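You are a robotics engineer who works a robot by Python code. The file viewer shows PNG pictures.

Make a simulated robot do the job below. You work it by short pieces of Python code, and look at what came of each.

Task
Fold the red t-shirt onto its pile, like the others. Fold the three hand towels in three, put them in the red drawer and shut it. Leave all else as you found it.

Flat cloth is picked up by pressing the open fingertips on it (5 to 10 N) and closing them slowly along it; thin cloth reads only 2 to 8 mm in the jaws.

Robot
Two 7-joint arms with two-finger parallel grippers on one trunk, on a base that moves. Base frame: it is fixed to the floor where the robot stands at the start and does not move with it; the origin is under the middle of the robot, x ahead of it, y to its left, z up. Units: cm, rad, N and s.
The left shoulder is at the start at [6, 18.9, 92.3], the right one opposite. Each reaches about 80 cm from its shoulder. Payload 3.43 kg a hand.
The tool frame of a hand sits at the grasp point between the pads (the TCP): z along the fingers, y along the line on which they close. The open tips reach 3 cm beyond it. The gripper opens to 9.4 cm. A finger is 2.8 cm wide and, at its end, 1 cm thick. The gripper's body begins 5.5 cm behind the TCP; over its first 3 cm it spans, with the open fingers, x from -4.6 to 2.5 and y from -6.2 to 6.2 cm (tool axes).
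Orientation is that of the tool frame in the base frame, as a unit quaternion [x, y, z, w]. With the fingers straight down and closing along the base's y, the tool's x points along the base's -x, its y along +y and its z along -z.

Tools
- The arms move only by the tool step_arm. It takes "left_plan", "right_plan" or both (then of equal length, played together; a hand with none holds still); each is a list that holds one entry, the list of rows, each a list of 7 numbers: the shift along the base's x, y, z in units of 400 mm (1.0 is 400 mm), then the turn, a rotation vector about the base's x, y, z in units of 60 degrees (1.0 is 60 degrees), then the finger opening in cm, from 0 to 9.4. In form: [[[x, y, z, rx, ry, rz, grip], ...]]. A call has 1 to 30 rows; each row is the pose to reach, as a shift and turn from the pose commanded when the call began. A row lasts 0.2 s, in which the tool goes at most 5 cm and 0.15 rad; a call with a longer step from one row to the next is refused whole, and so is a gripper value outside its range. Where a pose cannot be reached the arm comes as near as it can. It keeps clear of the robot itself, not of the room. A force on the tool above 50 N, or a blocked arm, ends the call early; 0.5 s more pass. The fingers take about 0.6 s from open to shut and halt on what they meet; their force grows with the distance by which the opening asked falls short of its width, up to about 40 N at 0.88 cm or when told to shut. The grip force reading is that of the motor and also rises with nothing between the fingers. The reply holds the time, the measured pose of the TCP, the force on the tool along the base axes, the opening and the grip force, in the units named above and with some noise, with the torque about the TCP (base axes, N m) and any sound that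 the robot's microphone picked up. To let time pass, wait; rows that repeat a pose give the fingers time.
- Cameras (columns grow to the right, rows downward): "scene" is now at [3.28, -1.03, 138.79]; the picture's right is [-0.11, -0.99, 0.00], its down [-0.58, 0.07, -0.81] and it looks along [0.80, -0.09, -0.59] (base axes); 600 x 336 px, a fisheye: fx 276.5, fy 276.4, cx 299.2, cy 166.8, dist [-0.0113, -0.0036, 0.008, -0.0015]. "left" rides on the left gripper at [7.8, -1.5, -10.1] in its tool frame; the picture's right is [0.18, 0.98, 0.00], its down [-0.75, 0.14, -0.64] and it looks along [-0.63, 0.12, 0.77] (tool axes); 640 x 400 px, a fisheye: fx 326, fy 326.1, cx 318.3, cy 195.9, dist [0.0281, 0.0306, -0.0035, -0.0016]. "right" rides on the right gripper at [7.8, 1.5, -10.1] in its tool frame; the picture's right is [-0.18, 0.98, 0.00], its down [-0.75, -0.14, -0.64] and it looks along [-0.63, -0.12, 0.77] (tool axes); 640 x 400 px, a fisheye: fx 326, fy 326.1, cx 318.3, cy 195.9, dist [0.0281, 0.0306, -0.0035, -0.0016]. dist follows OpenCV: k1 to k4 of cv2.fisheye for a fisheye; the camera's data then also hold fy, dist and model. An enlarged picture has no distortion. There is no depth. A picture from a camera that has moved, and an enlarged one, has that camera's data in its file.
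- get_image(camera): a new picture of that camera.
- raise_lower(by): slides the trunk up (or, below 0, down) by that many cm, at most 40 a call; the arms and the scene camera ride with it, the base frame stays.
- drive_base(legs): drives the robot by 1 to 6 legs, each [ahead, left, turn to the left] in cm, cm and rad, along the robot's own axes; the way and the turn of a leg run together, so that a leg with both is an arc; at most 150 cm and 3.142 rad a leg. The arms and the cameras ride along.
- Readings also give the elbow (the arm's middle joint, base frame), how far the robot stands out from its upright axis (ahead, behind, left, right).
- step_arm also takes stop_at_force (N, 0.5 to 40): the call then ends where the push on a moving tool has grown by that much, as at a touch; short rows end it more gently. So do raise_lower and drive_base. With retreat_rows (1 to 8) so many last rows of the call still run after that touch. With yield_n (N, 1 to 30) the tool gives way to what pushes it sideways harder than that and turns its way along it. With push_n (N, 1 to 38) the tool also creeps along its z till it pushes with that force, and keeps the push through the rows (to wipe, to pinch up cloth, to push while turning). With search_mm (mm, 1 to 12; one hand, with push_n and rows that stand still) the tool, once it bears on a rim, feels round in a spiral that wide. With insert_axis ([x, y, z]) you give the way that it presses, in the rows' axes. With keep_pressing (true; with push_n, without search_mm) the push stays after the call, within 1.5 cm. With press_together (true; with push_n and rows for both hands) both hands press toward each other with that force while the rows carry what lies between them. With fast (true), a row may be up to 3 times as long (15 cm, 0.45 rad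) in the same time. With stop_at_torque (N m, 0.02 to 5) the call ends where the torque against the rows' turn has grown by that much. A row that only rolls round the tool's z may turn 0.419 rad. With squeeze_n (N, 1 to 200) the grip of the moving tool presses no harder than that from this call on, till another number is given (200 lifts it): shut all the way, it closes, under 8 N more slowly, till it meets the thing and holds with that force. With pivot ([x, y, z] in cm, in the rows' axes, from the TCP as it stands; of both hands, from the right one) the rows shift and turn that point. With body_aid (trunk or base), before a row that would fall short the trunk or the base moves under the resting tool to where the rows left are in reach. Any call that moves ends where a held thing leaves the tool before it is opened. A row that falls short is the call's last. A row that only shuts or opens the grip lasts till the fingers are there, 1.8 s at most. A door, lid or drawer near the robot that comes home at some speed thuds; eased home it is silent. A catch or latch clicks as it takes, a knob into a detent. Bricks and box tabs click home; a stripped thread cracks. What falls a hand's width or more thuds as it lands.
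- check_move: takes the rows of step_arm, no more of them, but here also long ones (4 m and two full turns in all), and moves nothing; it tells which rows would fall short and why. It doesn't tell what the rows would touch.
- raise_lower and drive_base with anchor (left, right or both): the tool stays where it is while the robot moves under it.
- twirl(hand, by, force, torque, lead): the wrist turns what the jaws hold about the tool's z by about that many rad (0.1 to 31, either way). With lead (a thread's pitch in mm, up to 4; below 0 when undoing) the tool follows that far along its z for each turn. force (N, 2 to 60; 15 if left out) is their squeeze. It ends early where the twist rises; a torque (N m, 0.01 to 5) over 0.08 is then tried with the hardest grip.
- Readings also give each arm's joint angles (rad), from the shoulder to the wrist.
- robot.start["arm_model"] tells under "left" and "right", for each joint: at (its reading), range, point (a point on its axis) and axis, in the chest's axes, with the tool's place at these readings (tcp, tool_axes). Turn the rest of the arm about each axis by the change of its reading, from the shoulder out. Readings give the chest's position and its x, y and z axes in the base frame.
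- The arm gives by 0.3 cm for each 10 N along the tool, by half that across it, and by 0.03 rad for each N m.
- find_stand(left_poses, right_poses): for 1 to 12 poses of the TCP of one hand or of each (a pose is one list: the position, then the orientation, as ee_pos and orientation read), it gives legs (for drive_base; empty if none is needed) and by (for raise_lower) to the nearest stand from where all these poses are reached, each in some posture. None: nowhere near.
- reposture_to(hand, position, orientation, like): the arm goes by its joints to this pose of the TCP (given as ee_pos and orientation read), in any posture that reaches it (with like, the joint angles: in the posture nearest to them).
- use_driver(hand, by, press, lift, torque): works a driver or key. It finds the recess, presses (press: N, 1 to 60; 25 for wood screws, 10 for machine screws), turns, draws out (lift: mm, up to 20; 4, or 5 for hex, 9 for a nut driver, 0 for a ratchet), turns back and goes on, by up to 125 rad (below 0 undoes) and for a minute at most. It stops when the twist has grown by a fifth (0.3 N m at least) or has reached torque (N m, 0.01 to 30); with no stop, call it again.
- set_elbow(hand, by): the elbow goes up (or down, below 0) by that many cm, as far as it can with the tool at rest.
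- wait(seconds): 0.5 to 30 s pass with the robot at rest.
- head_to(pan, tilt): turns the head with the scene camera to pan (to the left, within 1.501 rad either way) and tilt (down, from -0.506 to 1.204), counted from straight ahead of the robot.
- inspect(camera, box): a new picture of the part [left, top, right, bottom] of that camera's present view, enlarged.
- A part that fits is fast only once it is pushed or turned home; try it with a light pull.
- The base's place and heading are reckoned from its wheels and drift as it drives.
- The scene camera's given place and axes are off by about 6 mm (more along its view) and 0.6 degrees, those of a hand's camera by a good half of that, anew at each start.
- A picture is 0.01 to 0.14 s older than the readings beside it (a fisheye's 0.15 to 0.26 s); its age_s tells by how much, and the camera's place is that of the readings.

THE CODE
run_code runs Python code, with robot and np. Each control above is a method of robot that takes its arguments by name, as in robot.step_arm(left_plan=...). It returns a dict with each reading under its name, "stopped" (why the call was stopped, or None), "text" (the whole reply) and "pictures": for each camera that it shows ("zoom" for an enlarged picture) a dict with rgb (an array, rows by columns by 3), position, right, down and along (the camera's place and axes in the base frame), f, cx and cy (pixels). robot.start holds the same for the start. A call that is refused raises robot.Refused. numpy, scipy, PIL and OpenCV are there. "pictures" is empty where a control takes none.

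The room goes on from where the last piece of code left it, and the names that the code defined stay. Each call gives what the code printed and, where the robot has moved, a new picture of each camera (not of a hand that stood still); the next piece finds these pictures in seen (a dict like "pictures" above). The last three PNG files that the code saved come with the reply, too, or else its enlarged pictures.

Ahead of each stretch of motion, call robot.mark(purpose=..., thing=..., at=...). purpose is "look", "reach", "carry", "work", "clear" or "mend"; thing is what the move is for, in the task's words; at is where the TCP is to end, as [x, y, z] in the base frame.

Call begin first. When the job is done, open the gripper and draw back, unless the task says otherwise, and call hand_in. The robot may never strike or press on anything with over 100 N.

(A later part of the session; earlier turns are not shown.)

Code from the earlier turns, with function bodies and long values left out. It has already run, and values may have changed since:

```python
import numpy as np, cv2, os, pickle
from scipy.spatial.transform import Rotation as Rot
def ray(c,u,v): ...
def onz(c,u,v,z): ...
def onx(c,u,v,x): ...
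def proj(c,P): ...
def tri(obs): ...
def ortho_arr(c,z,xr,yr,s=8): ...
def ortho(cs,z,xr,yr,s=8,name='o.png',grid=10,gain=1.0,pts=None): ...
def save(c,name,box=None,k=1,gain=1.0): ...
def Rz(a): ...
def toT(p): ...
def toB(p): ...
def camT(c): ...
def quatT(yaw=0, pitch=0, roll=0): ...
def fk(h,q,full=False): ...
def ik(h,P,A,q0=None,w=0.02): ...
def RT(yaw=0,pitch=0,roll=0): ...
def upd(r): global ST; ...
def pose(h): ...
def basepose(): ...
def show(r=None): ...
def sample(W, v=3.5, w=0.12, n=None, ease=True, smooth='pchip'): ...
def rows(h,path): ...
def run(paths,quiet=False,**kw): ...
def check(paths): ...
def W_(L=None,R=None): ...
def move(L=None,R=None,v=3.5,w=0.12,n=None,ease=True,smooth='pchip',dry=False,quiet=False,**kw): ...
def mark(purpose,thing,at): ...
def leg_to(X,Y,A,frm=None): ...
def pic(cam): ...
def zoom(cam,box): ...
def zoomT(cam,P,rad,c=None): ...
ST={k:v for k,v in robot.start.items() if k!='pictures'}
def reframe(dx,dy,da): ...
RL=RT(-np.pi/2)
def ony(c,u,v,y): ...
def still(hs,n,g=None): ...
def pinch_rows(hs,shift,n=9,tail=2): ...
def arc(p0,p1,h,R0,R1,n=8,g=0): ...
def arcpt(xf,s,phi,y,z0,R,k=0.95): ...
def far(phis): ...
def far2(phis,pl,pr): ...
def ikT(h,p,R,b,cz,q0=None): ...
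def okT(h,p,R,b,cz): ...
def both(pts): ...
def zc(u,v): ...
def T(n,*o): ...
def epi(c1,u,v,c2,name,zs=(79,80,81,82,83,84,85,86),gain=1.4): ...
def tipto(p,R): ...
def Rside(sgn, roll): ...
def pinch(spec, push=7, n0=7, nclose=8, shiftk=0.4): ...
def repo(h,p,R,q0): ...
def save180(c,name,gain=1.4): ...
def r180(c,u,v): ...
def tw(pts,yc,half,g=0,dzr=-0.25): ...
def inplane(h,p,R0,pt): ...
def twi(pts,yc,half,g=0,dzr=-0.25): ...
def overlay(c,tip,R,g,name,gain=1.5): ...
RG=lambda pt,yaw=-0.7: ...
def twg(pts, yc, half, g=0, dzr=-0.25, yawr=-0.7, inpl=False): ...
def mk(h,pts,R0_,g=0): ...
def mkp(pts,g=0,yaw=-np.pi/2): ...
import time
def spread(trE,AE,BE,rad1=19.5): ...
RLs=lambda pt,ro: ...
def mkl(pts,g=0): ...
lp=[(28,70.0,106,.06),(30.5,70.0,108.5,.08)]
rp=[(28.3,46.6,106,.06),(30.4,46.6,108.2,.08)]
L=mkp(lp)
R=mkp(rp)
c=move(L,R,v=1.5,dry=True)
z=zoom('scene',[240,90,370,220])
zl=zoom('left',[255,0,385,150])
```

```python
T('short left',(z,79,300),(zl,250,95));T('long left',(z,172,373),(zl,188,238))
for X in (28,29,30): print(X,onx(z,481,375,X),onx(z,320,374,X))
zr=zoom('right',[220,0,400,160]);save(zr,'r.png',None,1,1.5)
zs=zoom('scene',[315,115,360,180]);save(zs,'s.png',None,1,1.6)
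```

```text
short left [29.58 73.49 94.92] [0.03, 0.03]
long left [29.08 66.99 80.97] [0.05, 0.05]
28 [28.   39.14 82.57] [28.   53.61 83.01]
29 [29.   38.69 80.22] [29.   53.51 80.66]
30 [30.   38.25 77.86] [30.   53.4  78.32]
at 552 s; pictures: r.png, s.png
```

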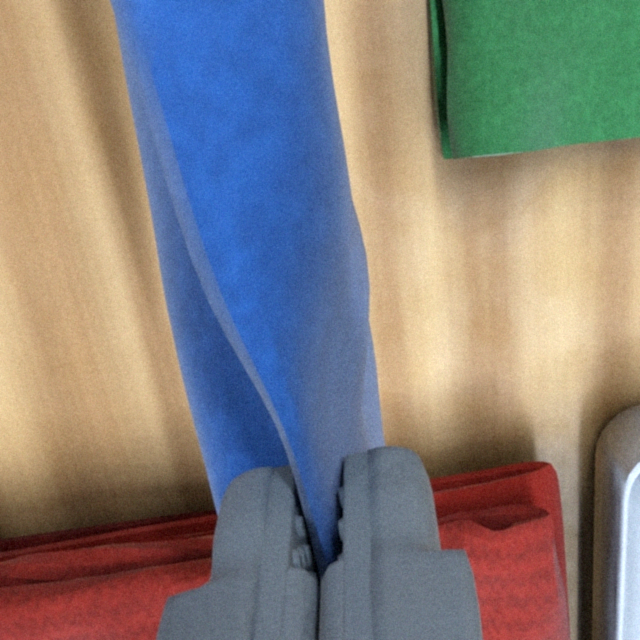

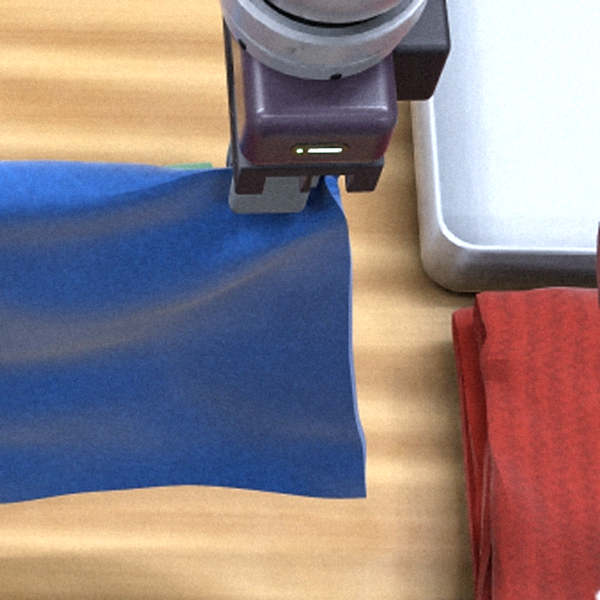

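```python
r=robot.wait(seconds=6);upd(r)
z=zoom('scene',[240,90,370,220]);save(z,'s.png',None,1,1.3)
zl=zoom('left',[255,0,385,150]);save(zl,'l.png',None,1,1.5)
```

```text
at 558 s; pictures: scene, s.png, l.png
```

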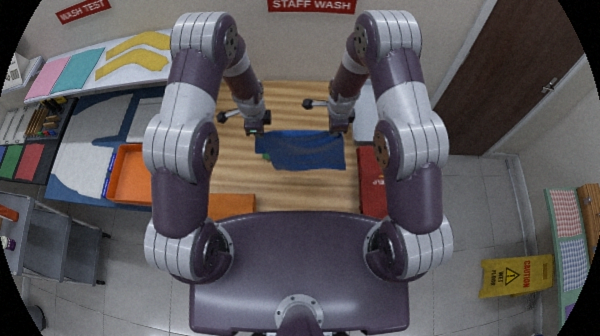

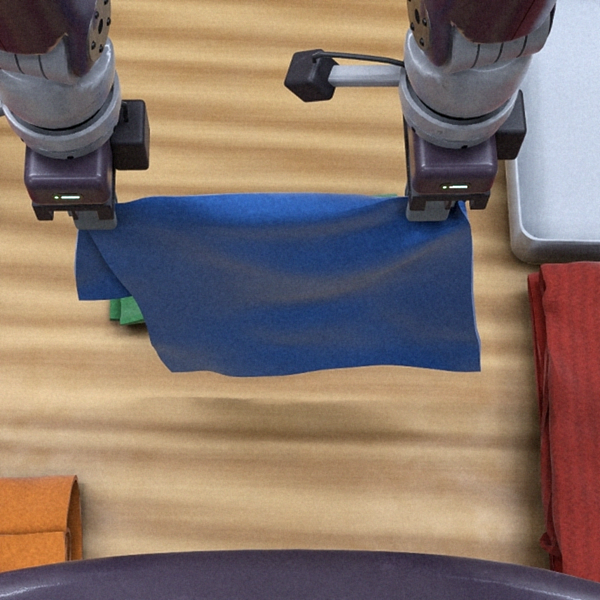

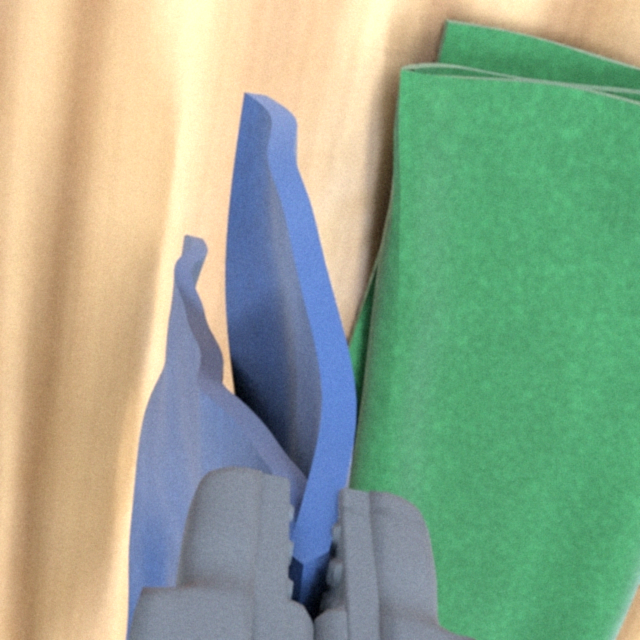

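```python
L=mkp([(30.3,68.4,105.8,.08)]);R=mkp([(30.3,48.2,117.5,.12)])
c=move(L,R,v=1.6,dry=True);print(c['text'][:300])
if 'every row' in c['text']:
    mark('work','blue hand towel',R[-1][0])
    r=move(L,R,v=1.6)
    time.sleep(1.0)
    cl=pic('left');z=zoom('scene',[240,80,380,220]);save(z,'s.png',None,1,1.3)
    zl=zoom('left',[245,0,395,170]);save(zl,'l.png',None,1,1.5)
```

```text
8 rows: every row is in reach
every row is in reach
left p [ 30.13  68.26 108.95] z-ax [ 0.08 -0.01 -1.  ] y-ax [ 1.   -0.    0.08] F [-0.8 -3.1  3.3] gap 0.42 gf 39.0
right p [ 29.89  48.2  120.36] z-ax [ 0.12 -0.01 -0.99] y-ax [ 0.99 -0.    0.12] F [ 0.5  3.6 -3.9] gap 0.48 gf 40.0
t 560.3 base [-15.4   58.12  -0.01] chest z 140.6
  > left joints allow a turn about the tool's z of: [1.745, -4.189]
  > right joints allow a turn about the tool's z of: [1.047, -4.887]
at 563 s; pictures: scene, right, left, s.png, l.png
```

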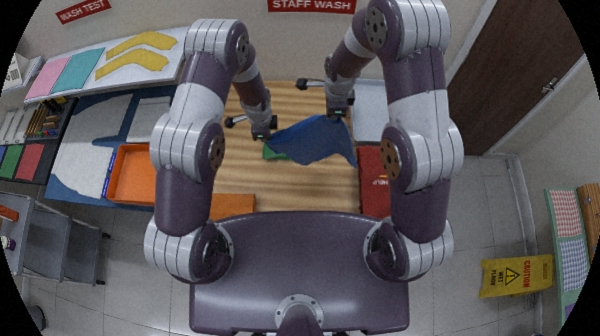

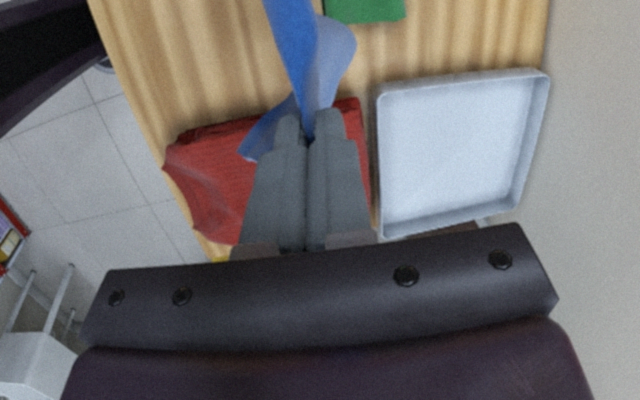

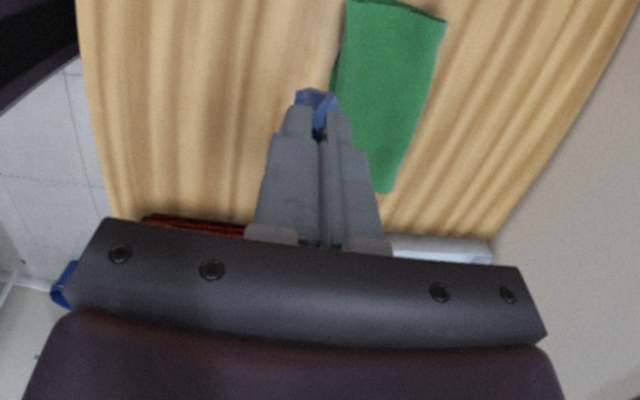

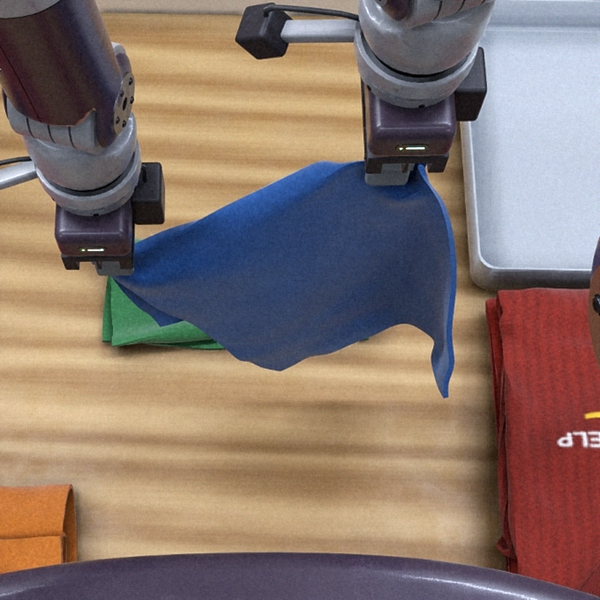

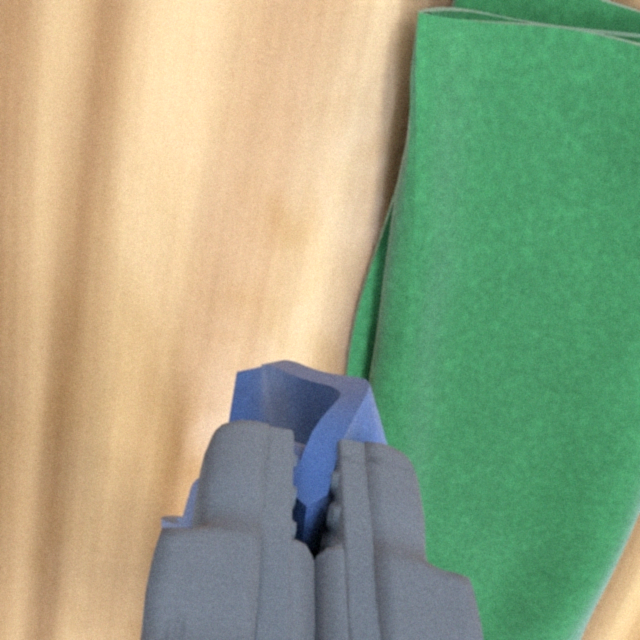

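```python
P=T('long left',(z,281,370),(zl,163,522));Q=T('short left',(z,162,325),(zl,240,373))
tl=pose('left')[0]+3*pose('left')[1][:,2];tr=pose('right')[0]+3*pose('right')[1][:,2]
u=(tl-tr)/np.linalg.norm(tl-tr);dn=np.array([0,u[2],-u[1]])
for n,X in (('long',P),('short',Q)): print(n,'across from left tips',round((X-tl)@u,1),'down',round((X-tl)@dn,1),'diag',round(np.linalg.norm(X-tr),1))
```

```text
long left [29.2  55.36 84.19] [0.63, 0.63]
short left [29.95 65.85 93.75] [0.01, 0.01]
long across from left tips -0.4 down 25.3 diag 34.0
short across from left tips 4.0 down 11.8 diag 29.5
at 563 s; pictures: none, as the robot has not moved
```

```python
def rowsfrom(pts): return mkp(pts)
lz=[(30.3,67.6,112,.10),(30.3,67.6,116,.12),(30.3,67.6,107,.10),(30.3,67.6,116,.12),(30.3,67.6,107,.10),(30.3,67.6,114,.10),(30.3,67.6,114,.10)]
rz=[(31.3,49.2,z_+13.2,.24) for (_,_,z_,_) in lz]
rz[0]=(31,49.0,124.6,.2)
P={'left':mkp(lz),'right':mkp(rz)}
c=move(P['left'][:2],P['right'][:2],v=3,dry=True);print(c['text'][:300])
print(np.linalg.norm(np.array(lz[1][:3])-rz[1][:3]))
import dis
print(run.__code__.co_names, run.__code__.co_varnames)
```

```text
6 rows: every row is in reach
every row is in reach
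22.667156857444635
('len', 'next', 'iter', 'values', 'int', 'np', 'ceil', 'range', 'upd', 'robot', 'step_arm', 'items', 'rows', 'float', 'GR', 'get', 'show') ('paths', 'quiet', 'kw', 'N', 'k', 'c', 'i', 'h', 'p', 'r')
at 563 s; pictures: scene
```

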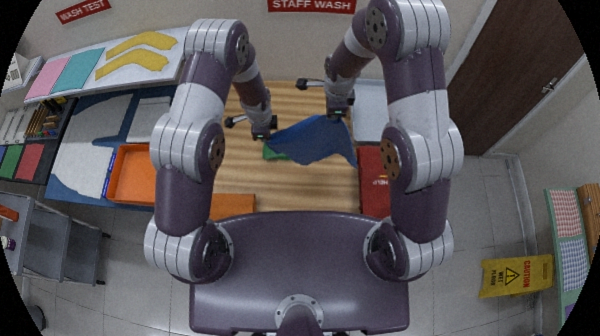

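```python
zs_=[111,116,116,107.5,116,116,107.5,114,114]
lz=[(30.3,67.2,q,.12) for q in zs_];rz=[(31.3,49.4,q+12.6,.22) for q in zs_]
rz[0]=(30.9,49.0,123.2,.17);lz[0]=(30.3,67.6,111,.1)
mark('work','blue hand towel',tipto(rz[-1][:3],RT(-np.pi/2,.22)))
r=run({'left':mkp(lz),'right':mkp(rz)},fast=True)
if not r['stopped']:
    L=mkp([(30.5,70.8,108.5,.08)]);R=mkp([(30.5,47.5,108.2,.08)])
    r=move(L,R,v=2.0)
    time.sleep(1.5)
    z=zoom('scene',[240,90,370,220]);save(z,'s.png',None,1,1.3)
    zl=zoom('left',[245,0,395,150]);save(zl,'l.png',None,1,1.5)
```

```text
left p [ 29.68  67.35 116.92] z-ax [ 0.12  0.01 -0.99] y-ax [ 0.99 -0.01  0.12] F [ 0.2 -0.6  1.2] gap 0.42 gf 39.4
right p [ 30.78  49.38 129.5 ] z-ax [ 0.22  0.   -0.98] y-ax [0.98 0.   0.22] F [ 0.5  0.8 -2.2] gap 0.48 gf 39.9
t 566.0 base [-15.4   58.12  -0.01] chest z 140.6
  > left joints allow a turn about the tool's z of: [1.745, -4.189]
  > right joints allow a turn about the tool's z of: [1.047, -4.887]
left p [ 30.54  70.74 111.42] z-ax [ 0.08  0.01 -1.  ] y-ax [1.   0.01 0.08] F [0.1 0.1 0.1] gap 0.42 gf 38.9
right p [ 30.25  47.49 111.35] z-ax [ 0.08 -0.   -1.  ] y-ax [1.   0.   0.08] F [ 0.8  0.4 -0.6] gap 0.48 gf 39.6
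t 569.9 base [-15.4   58.12  -0.01] chest z 140.6
  > left joints allow a turn about the tool's z of: [1.745, -4.189]
  > right joints allow a turn about the tool's z of: [1.047, -4.887]
at 572 s; pictures: scene, right, left, s.png, l.png
```

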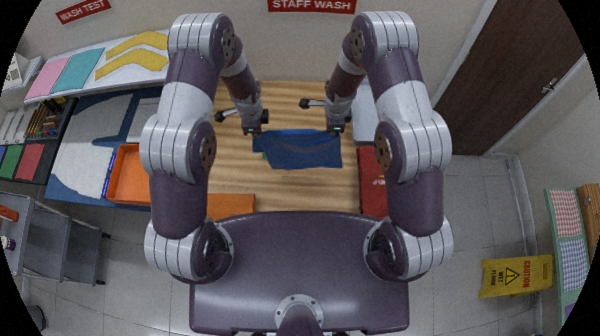

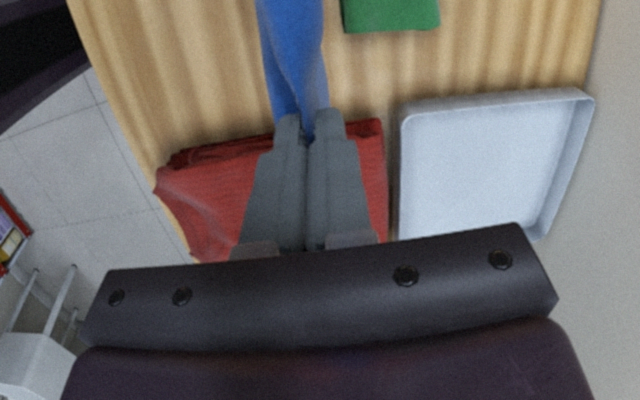

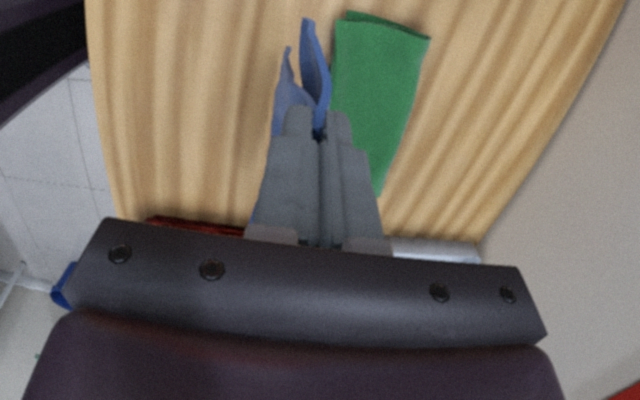

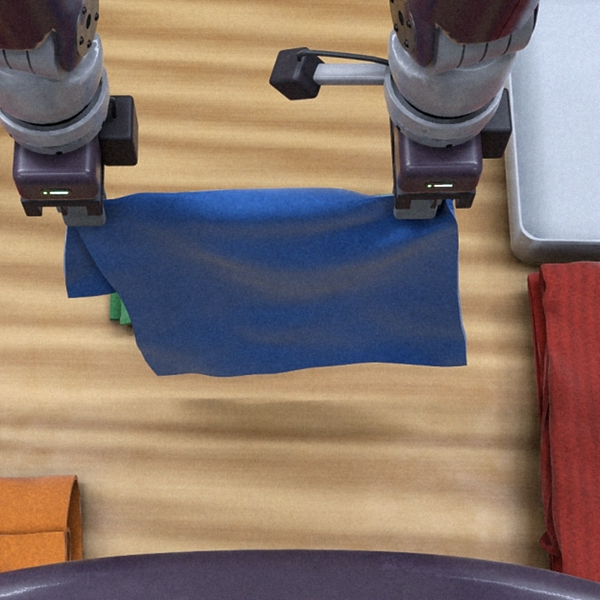

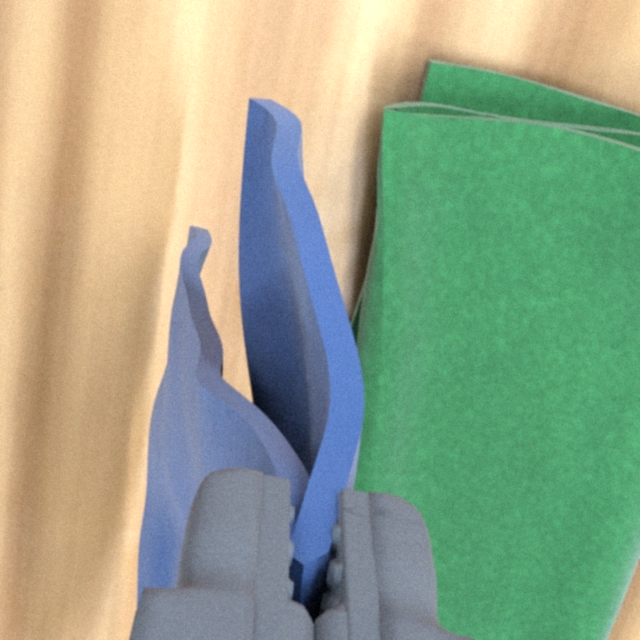

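```python
zl_,zr_=78.45,78.15
lp=[(28.3,72.6,zl_+28.3,-.05),(25,72.5,zl_+24.8,-.15),(21.8,72.0,zl_+21,-.25),(22,71.0,zl_+14,-.28),(27,70.0,zl_+7.6,-.26),(31.4,69.4,zl_+2.2,-.22)]
rp=[(31.2,49.5,zr_+28.3,-.05),(28,49.4,zr_+24.8,-.15),(24.8,48.9,zr_+21,-.25),(22.3,47.8,zr_+14,-.28),(25.5,46.9,zr_+7.6,-.26),(28.6,46.3,zr_+2.3,-.22)]
print([round(float(np.linalg.norm(np.array(a[:3])-b[:3])),1) for a,b in zip(lp,rp)])
L=mkp(lp);R=mkp(rp)
c=move(L,R,v=1.8,dry=True);print(c['text'][:600])
```

```text
[23.3, 23.3, 23.3, 23.2, 23.2, 23.3]
22 rows: left hand would fall short: row 21, 22 (row 21: the arm would meet the robot's body; short by 0.6 cm and 0.0 rad; the last pose is in reach with the trunk moved by -10.0 cm; with body_aid the robot looks for a place from which the rows are in reach)
left hand would fall short: row 21, 22 (row 21: the arm would meet the robot's body; short by 0.6 cm and 0.0 rad; the last pose is in reach with the trunk moved by -10.0 cm; with body_aid the robot looks for a place from which the rows are in reach)
at 572 s; pictures: scene
```

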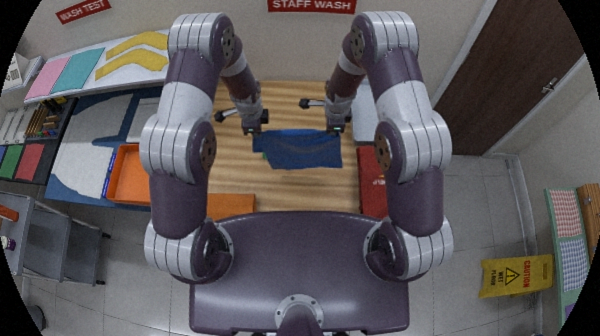

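```python
lp=[(28.3,72.6,zl_+28.3,-.05),(25,72.4,zl_+24.8,-.15),(21.6,71.7,zl_+21,-.25)]
rp=[(31.2,49.5,zr_+28.3,-.05),(28,49.3,zr_+24.8,-.15),(23.9,48.5,zr_+21,-.25)]
L=mkp(lp);R=mkp(rp)
mark('work','blue hand towel',L[-1][0]-[0,0,7])
r=move(L,R,v=1.6)
r=robot.raise_lower(by=-7.0);upd(r);show(r)
cl=pic('left');cr=pic('right');z=zoom('scene',[235,120,375,230]);save(z,'s.png',None,1,1.3)
ortho([z],78.8,(10,40),(38,80),s=16,name='o.png',grid=5,gain=1.3)
```

```text
left p [ 22.36  71.75 102.35] z-ax [-0.25 -0.   -0.97] y-ax [ 0.97  0.   -0.25] F [-0.1 -0.9 -1. ] gap 0.42 gf 39.3
right p [ 24.52  48.55 101.97] z-ax [-0.25 -0.   -0.97] y-ax [ 0.97  0.   -0.25] F [ 0.4 -0.1 -0.8] gap 0.48 gf 40.0
t 574.8 base [-15.4   58.12  -0.01] chest z 140.6
  > left joints allow a turn about the tool's z of: [1.396, -4.538]
  > right joints allow a turn about the tool's z of: [1.222, -4.538]
left p [22.29 71.71 95.4 ] z-ax [-0.25 -0.   -0.97] y-ax [ 0.97  0.   -0.25] F [-0.2 -0.8 -1.1] gap 0.42 gf 38.8
right p [24.49 48.45 95.1 ] z-ax [-0.24 -0.   -0.97] y-ax [ 0.97  0.   -0.24] F [ 0.6  0.6 -0.2] gap 0.48 gf 40.5
t 576.6 base [-15.4   58.12  -0.01] chest z 133.87
at 577 s; pictures: scene, right, left, s.png, o.png
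```

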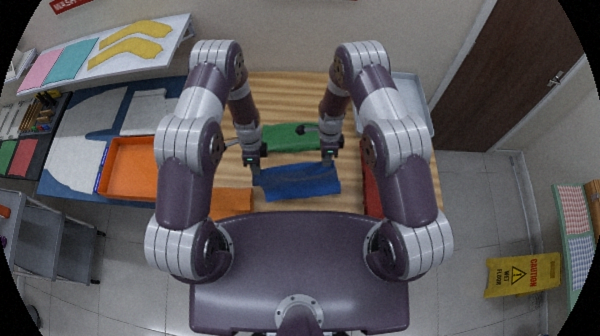

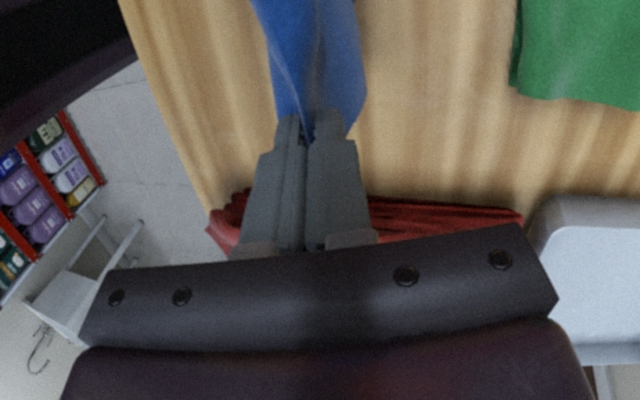

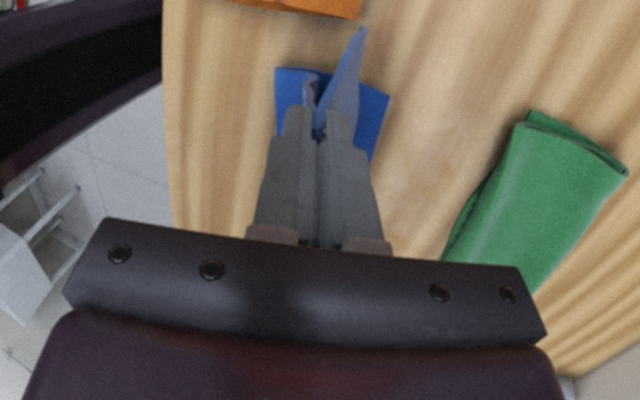

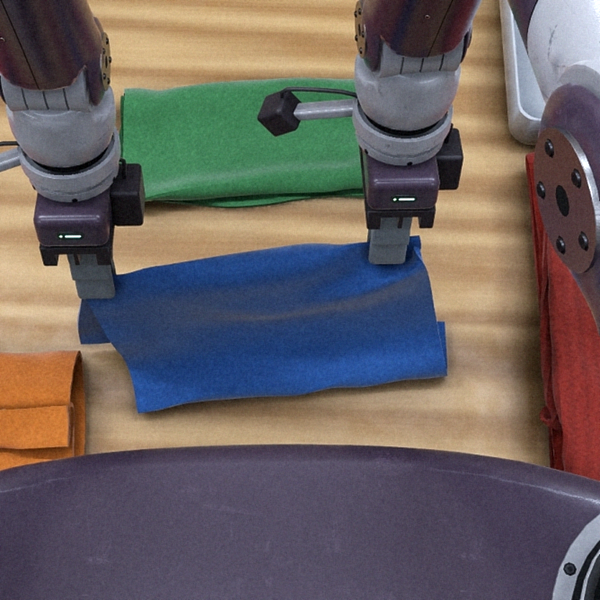

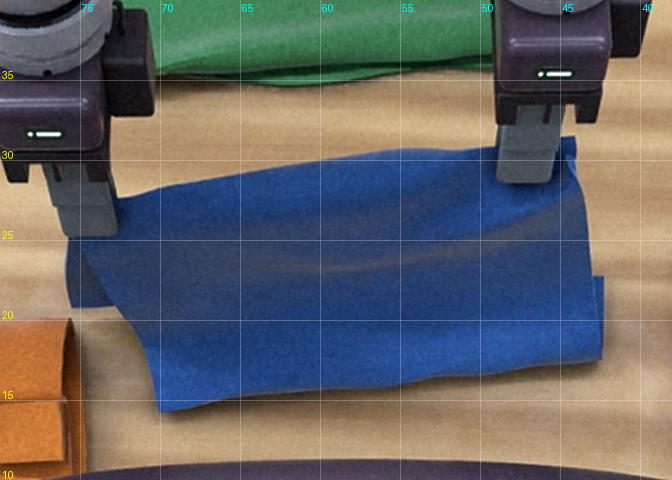

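```python
print(onz(cl,390,95,78.8),onz(cl,276,68,79.5),onz(cl,364,27,79.2),onz(cr,366,98,78.8),onz(cr,350,130,78.8))
zl=zoom('left',[255,10,415,170]);save(zl,'l.png',None,1,1.5)
zr=zoom('right',[230,0,400,170]);save(zr,'r.png',None,1,1.6)
zs=zoom('scene',[315,155,355,205]);save(zs,'s.png',None,1,1.6)
```

```text
[24.58 70.52 78.8 ] [14.6  70.41 79.5 ] [21.08 75.53 79.2 ] [23.9  44.81 78.8 ] [22.08 41.68 78.8 ]
at 577 s; pictures: l.png, r.png, s.png
```

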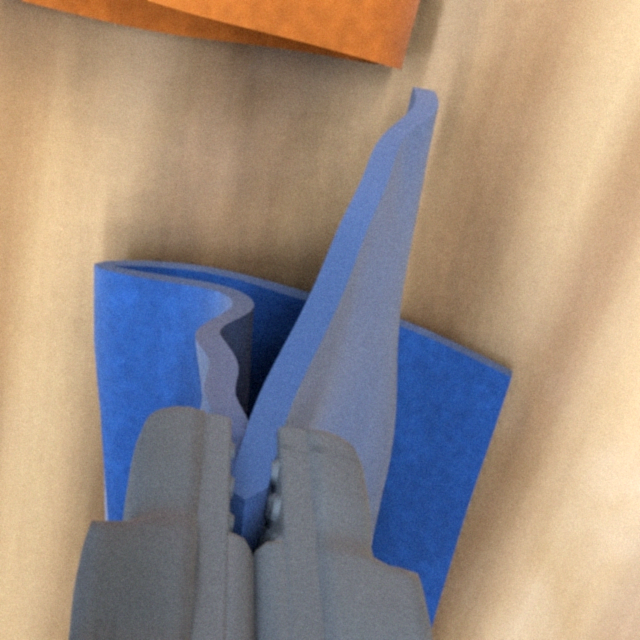

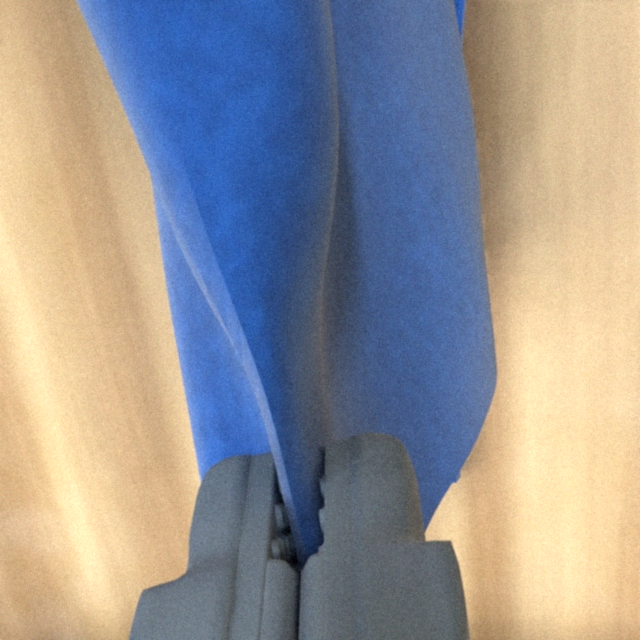

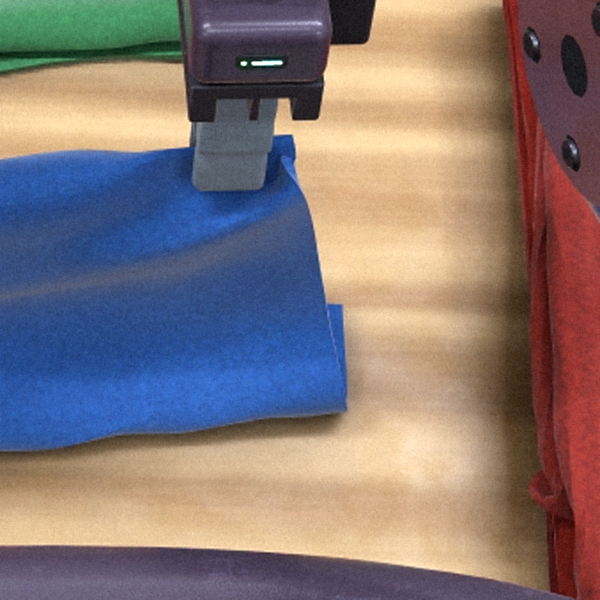

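```python
lp=[(19,70.3,zl_+11.5,-.22),(20.5,69.3,zl_+7.2,-.2),(24.3,68.6,zl_+3.2,-.2)]
rp=[(17.5,47.1,zr_+10,-.22),(16.5,46.4,zr_+6.2,-.2),(17.8,46.2,zr_+3.0,-.2)]
print([round(float(np.linalg.norm(np.array(a[:3])-b[:3])),1) for a,b in zip(lp,rp)])
L=mk('left',lp,RL);R=mk('right',rp,RL)
c=move(L,R,v=1.4,dry=True);print(c['text'][:500])
if 'every row' in c['text']:
    mark('mend','blue hand towel',L[-1][0])
    r=move(L,R,v=1.4)
    cl=pic('left');cr=pic('right');z=zoom('scene',[235,140,375,240]);save(z,'s.png',None,1,1.3)
    ortho([cl],79.2,(2,36),(40,82),s=16,name='o.png',grid=5,gain=1.4)
    ortho([cr],79.2,(2,36),(35,65),s=16,name='o2.png',grid=5,gain=1.4)
```

```text
[23.3, 23.3, 23.3]
15 rows: every row is in reach
every row is in reach
left p [24.87 68.47 84.55] z-ax [-0.2   0.05 -0.98] y-ax [ 0.98  0.01 -0.2 ] F [-0.5 -1.  -0.7] gap 0.42 gf 39.3
right p [18.45 46.38 84.08] z-ax [-0.19 -0.05 -0.98] y-ax [ 0.98 -0.01 -0.19] F [0.7 0.4 0.8] gap 0.48 gf 40.1
t 580.8 base [-15.4   58.12  -0.01] chest z 133.88
  > left joints allow a turn about the tool's z of: [1.571, -4.363]
  > right joints allow a turn about the tool's z of: [1.222, -4.887]
at 581 s; pictures: scene, right, left, s.png, o.png, o2.png
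```

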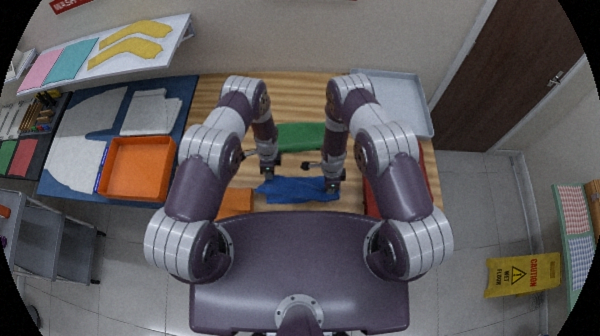

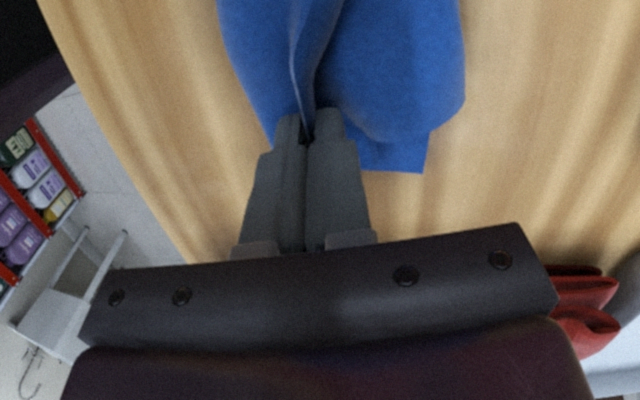

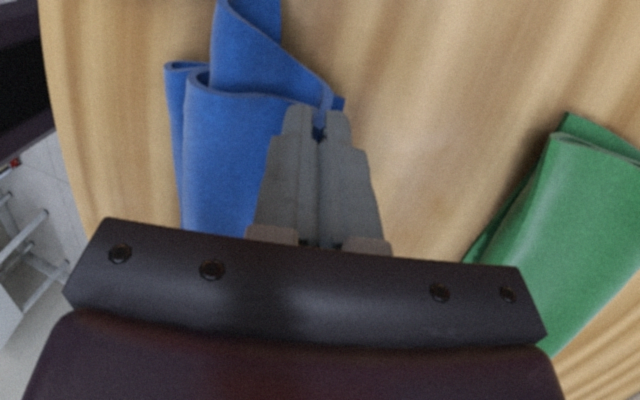

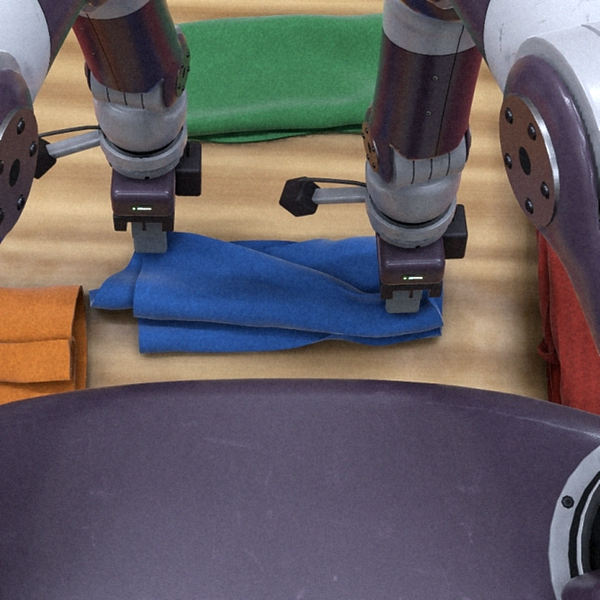

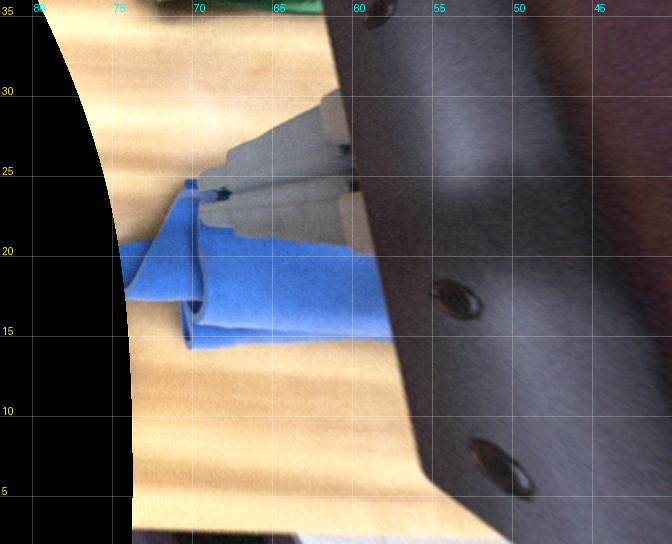

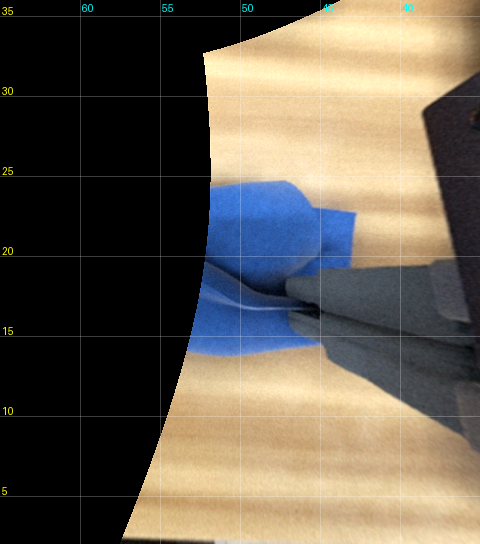

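```python
pr,Mr=pose('right');tr=pr+3*Mr[:,2]
mark('mend','blue hand towel',[24,63,131])
r=move(None,[(tipto(tr+[0,0,.3],Mr),Mr,2.6),(tipto(tr+[0.3,-.5,3.5],Mr),Mr,3.2)],v=1.6,quiet=True)
r=robot.raise_lower(by=7.0);upd(r)
RRs=lambda pt,ro,az=0: Rz(az)@Rot.from_rotvec([0,-pt,0]).as_matrix()@Rot.from_rotvec([ro,0,0]).as_matrix()@RL
print(RRs(0,0.7)[:,2],RRs(0,0.7)[:,0])
A1=RT(-np.pi/2,-0.1);A2=RT(-np.pi/2,0.15)
L=[(tipto([26,66,103],A1),A1,0),(tipto([26,64,116],RT(-np.pi/2,0.03)),RT(-np.pi/2,0.03),0),(tipto([25.5,63,126],A2),A2,0)]
R=[(tipto([21,42,96],RRs(-.15,.15)),RRs(-.15,.15),3.2),(tipto([24,41,100],RRs(-.1,.4)),RRs(-.1,.4),3.2),(tipto([26,42,103],RRs(0,.65)),RRs(0,.65),3.2)]
c=move(L,R,v=3,dry=True);print(c['text'][:500]);show(r)
```

```text
[ 0.    0.64 -0.76] [-0.    0.76  0.64]
15 rows: every row is in reach
every row is in reach
left p [24.9  68.41 91.55] z-ax [-0.2   0.05 -0.98] y-ax [ 0.98  0.   -0.2 ] F [ 0.  -0.7 -0.8] gap 0.42 gf 39.1
right p [18.71 45.88 94.47] z-ax [-0.19 -0.05 -0.98] y-ax [ 0.98 -0.01 -0.19] F [ 0.5  0.  -0.6] gap 3.13 gf 0.0
t 583.8 base [-15.4   58.12  -0.01] chest z 140.41
at 584 s; pictures: scene, right, left
```

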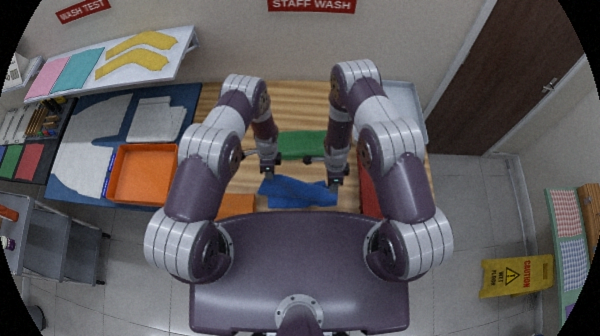

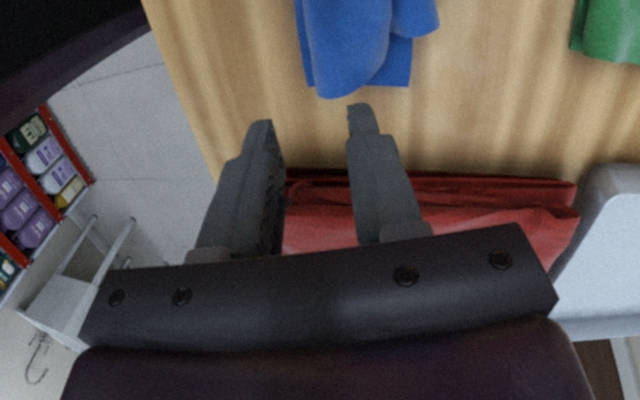

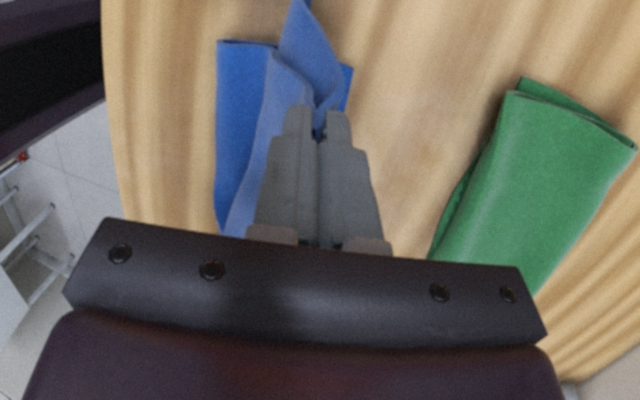

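```python
r=move(L,R,v=3)
time.sleep(2.0)
cr=pic('right');z=zoom('scene',[245,80,365,215]);save(z,'s.png',None,1,1.3)
print(ST['left_joint angles'],ST['right_joint angles'])
```

```text
left p [ 25.08  63.1  128.92] z-ax [ 0.15  0.   -0.99] y-ax [ 0.99 -0.    0.15] F [0.1 0.5 0.1] gap 0.42 gf 39.1
right p [ 25.99  40.25 105.41] z-ax [-0.    0.61 -0.8 ] y-ax [ 1.   -0.   -0.01] F [-0.1 -0.1  0.1] gap 3.13 gf 0.1
t 588.2 base [-15.4   58.12  -0.01] chest z 140.4
  > left joints allow a turn about the tool's z of: [1.92, -4.014]
  > right joints allow a turn about the tool's z of: [2.793, -3.491]
[-0.414, 0.346, 0.051, 2.094, -0.127, 0.52, -1.044] [0.302, 0.911, 0.59, 1.456, 1.052, 0.724, 0.272]
at 591 s; pictures: scene, right, left, s.png
```

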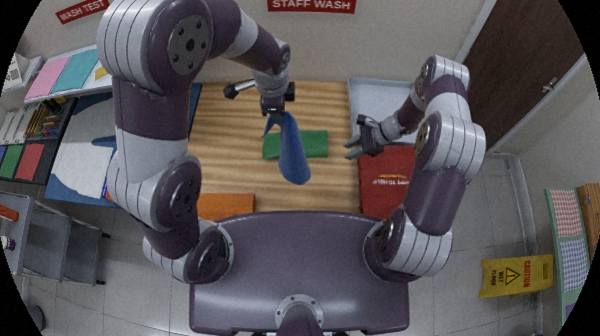

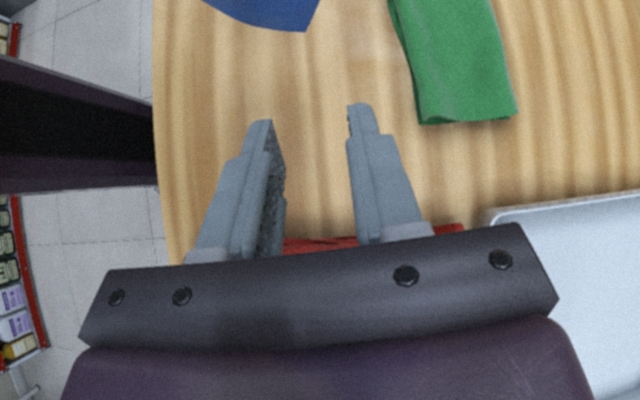

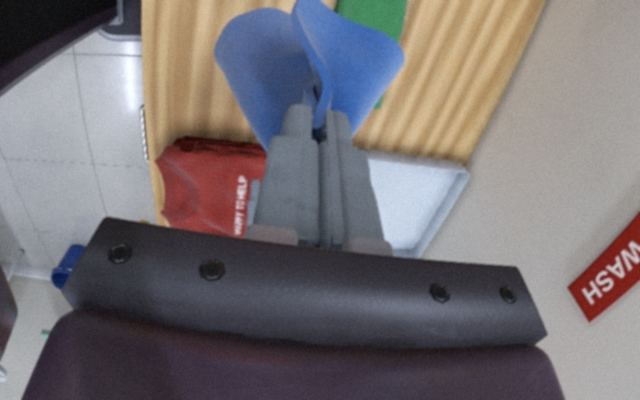

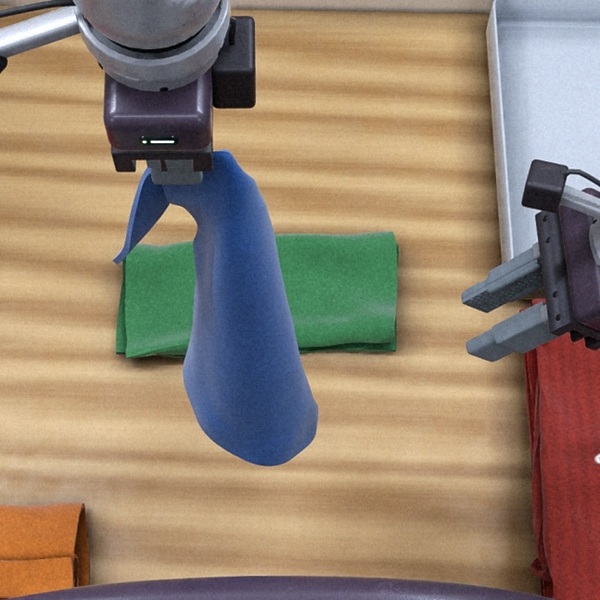

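```python
cl=pic('left');cr=pic('right');z=zoom('scene',[255,105,325,195]);save(z,'s.png',None,1,1.5)
for zz in (85,88,91,94,97,100):
    P=onz(cr,305,32,zz);print(zz,P,np.round(np.linalg.norm(P-[25.5,63.1,126]),1),proj(z,np.array([P])),proj(cl,np.array([P])))
zl=zoom('left',[205,0,415,180]);save(zl,'l.png',None,1,1.3)
zr=zoom('right',[190,0,350,60]);save(zr,'r.png',None,1,1.5)
```

```text
85 [24.46 56.75 85.  ] 41.5 [[380.46 480.95]] [[269.04  46.95]]
88 [24.73 55.26 88.  ] 38.8 [[407.09 456.81]] [[269.83  61.  ]]
91 [25.   53.76 91.  ] 36.2 [[435.11 431.41]] [[270.73  76.31]]
94 [25.27 52.27 94.  ] 33.8 [[464.65 404.63]] [[271.77  92.98]]
97 [25.54 50.77 97.  ] 31.5 [[495.82 376.38]] [[272.97 111.13]]
100 [ 25.81  49.28 100.  ] 29.4 [[528.77 346.51]] [[274.36 130.86]]
at 594 s; pictures: s.png, l.png, r.png
```

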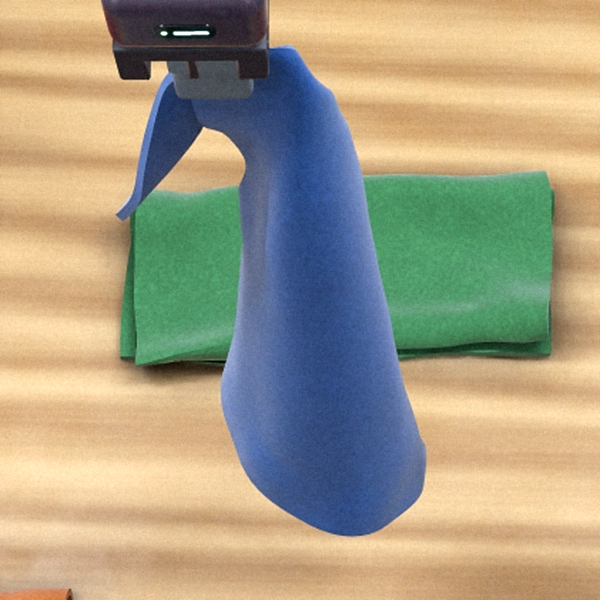

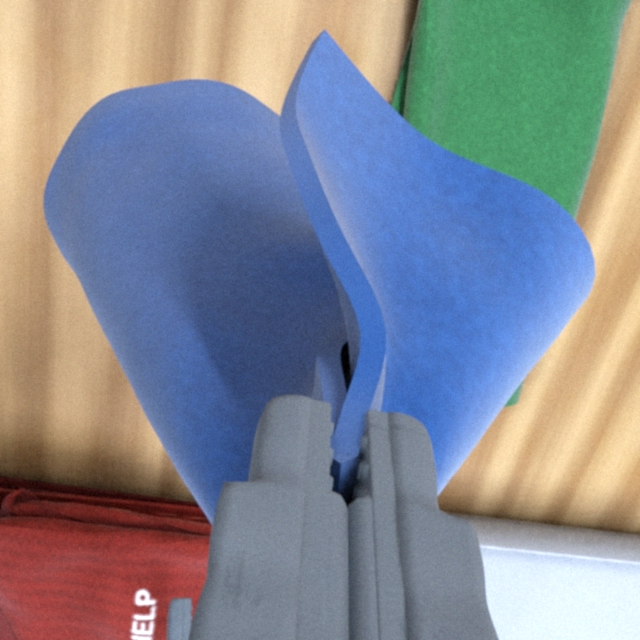

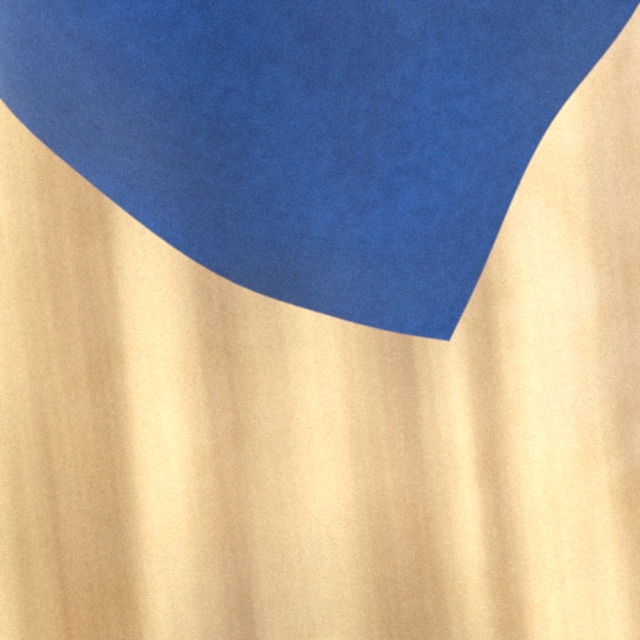

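```python
K1=T('K1',(z,121,217),(zl,324,33))
A=RT(0.5,0.15)
tlE=np.array([31,66,120.5]);K1e=tlE+Rz(0.5+np.pi/2)@(K1-(pose('left')[0]+3*pose('left')[1][:,2]));print(K1e)
MR=RRs(0,0.75,-0.3)
L=[(tipto([28,64.5,124],RT(-0.55,0.15)),RT(-0.55,0.15),0),(tipto(tlE,A),A,0)]
R=[(tipto([24,46,107],RRs(0,.7,-.15)),RRs(0,.7,-.15),3.2),(tipto(K1e+[-3,-9,3],MR),MR,3.2)]
c=move(L,R,v=2,w=0.11,dry=True);print(c['text'][:500])
c2=move(L+[L[-1]],R+[(tipto(K1e+[.7,2.3,0],MR),MR,3.2)],v=2.5,w=0.14,dry=True);print(c2['text'][:500])
```

```text
K1 [ 25.85  68.71 113.03] [0.2, 0.2]
[ 25.92  63.61 107.58]
21 rows: every row is in reach
every row is in reach
22 rows: every row is in reach
every row is in reach
at 594 s; pictures: scene
```

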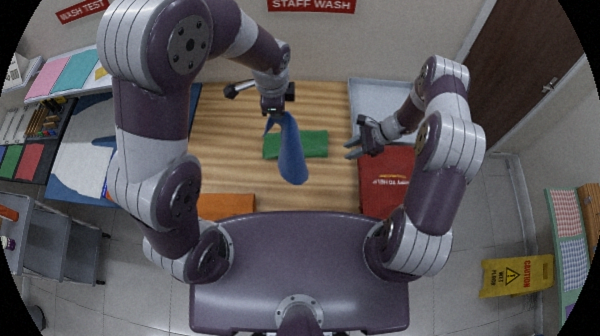

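```python
mark('mend','blue hand towel',R[-1][0])
r=move(L,R,v=2,w=0.11)
time.sleep(2.2)
cr=pic('right');cl=pic('left');z=zoom('scene',[245,90,335,180]);save(z,'s.png',None,1,1.4)
save(cr,'r.png',(160,0,480,200),2,1.4)
```

```text
left p [ 30.57  66.04 123.53] z-ax [ 0.15  0.01 -0.99] y-ax [-0.48  0.88 -0.06] F [ 0.2  0.7 -0.2] gap 0.44 gf 38.9
right p [ 22.37  52.66 112.86] z-ax [ 0.2   0.65 -0.73] y-ax [ 0.96 -0.29  0.  ] F [ 0.1  0.  -0.9] gap 3.13 gf 0.1
t 599.2 base [-15.4   58.12  -0.01] chest z 140.72
  > left joints allow a turn about the tool's z of: [3.84, -2.094]
  > right joints allow a turn about the tool's z of: [3.142, -3.491]
at 600 s; pictures: scene, right, left, s.png, r.png
```

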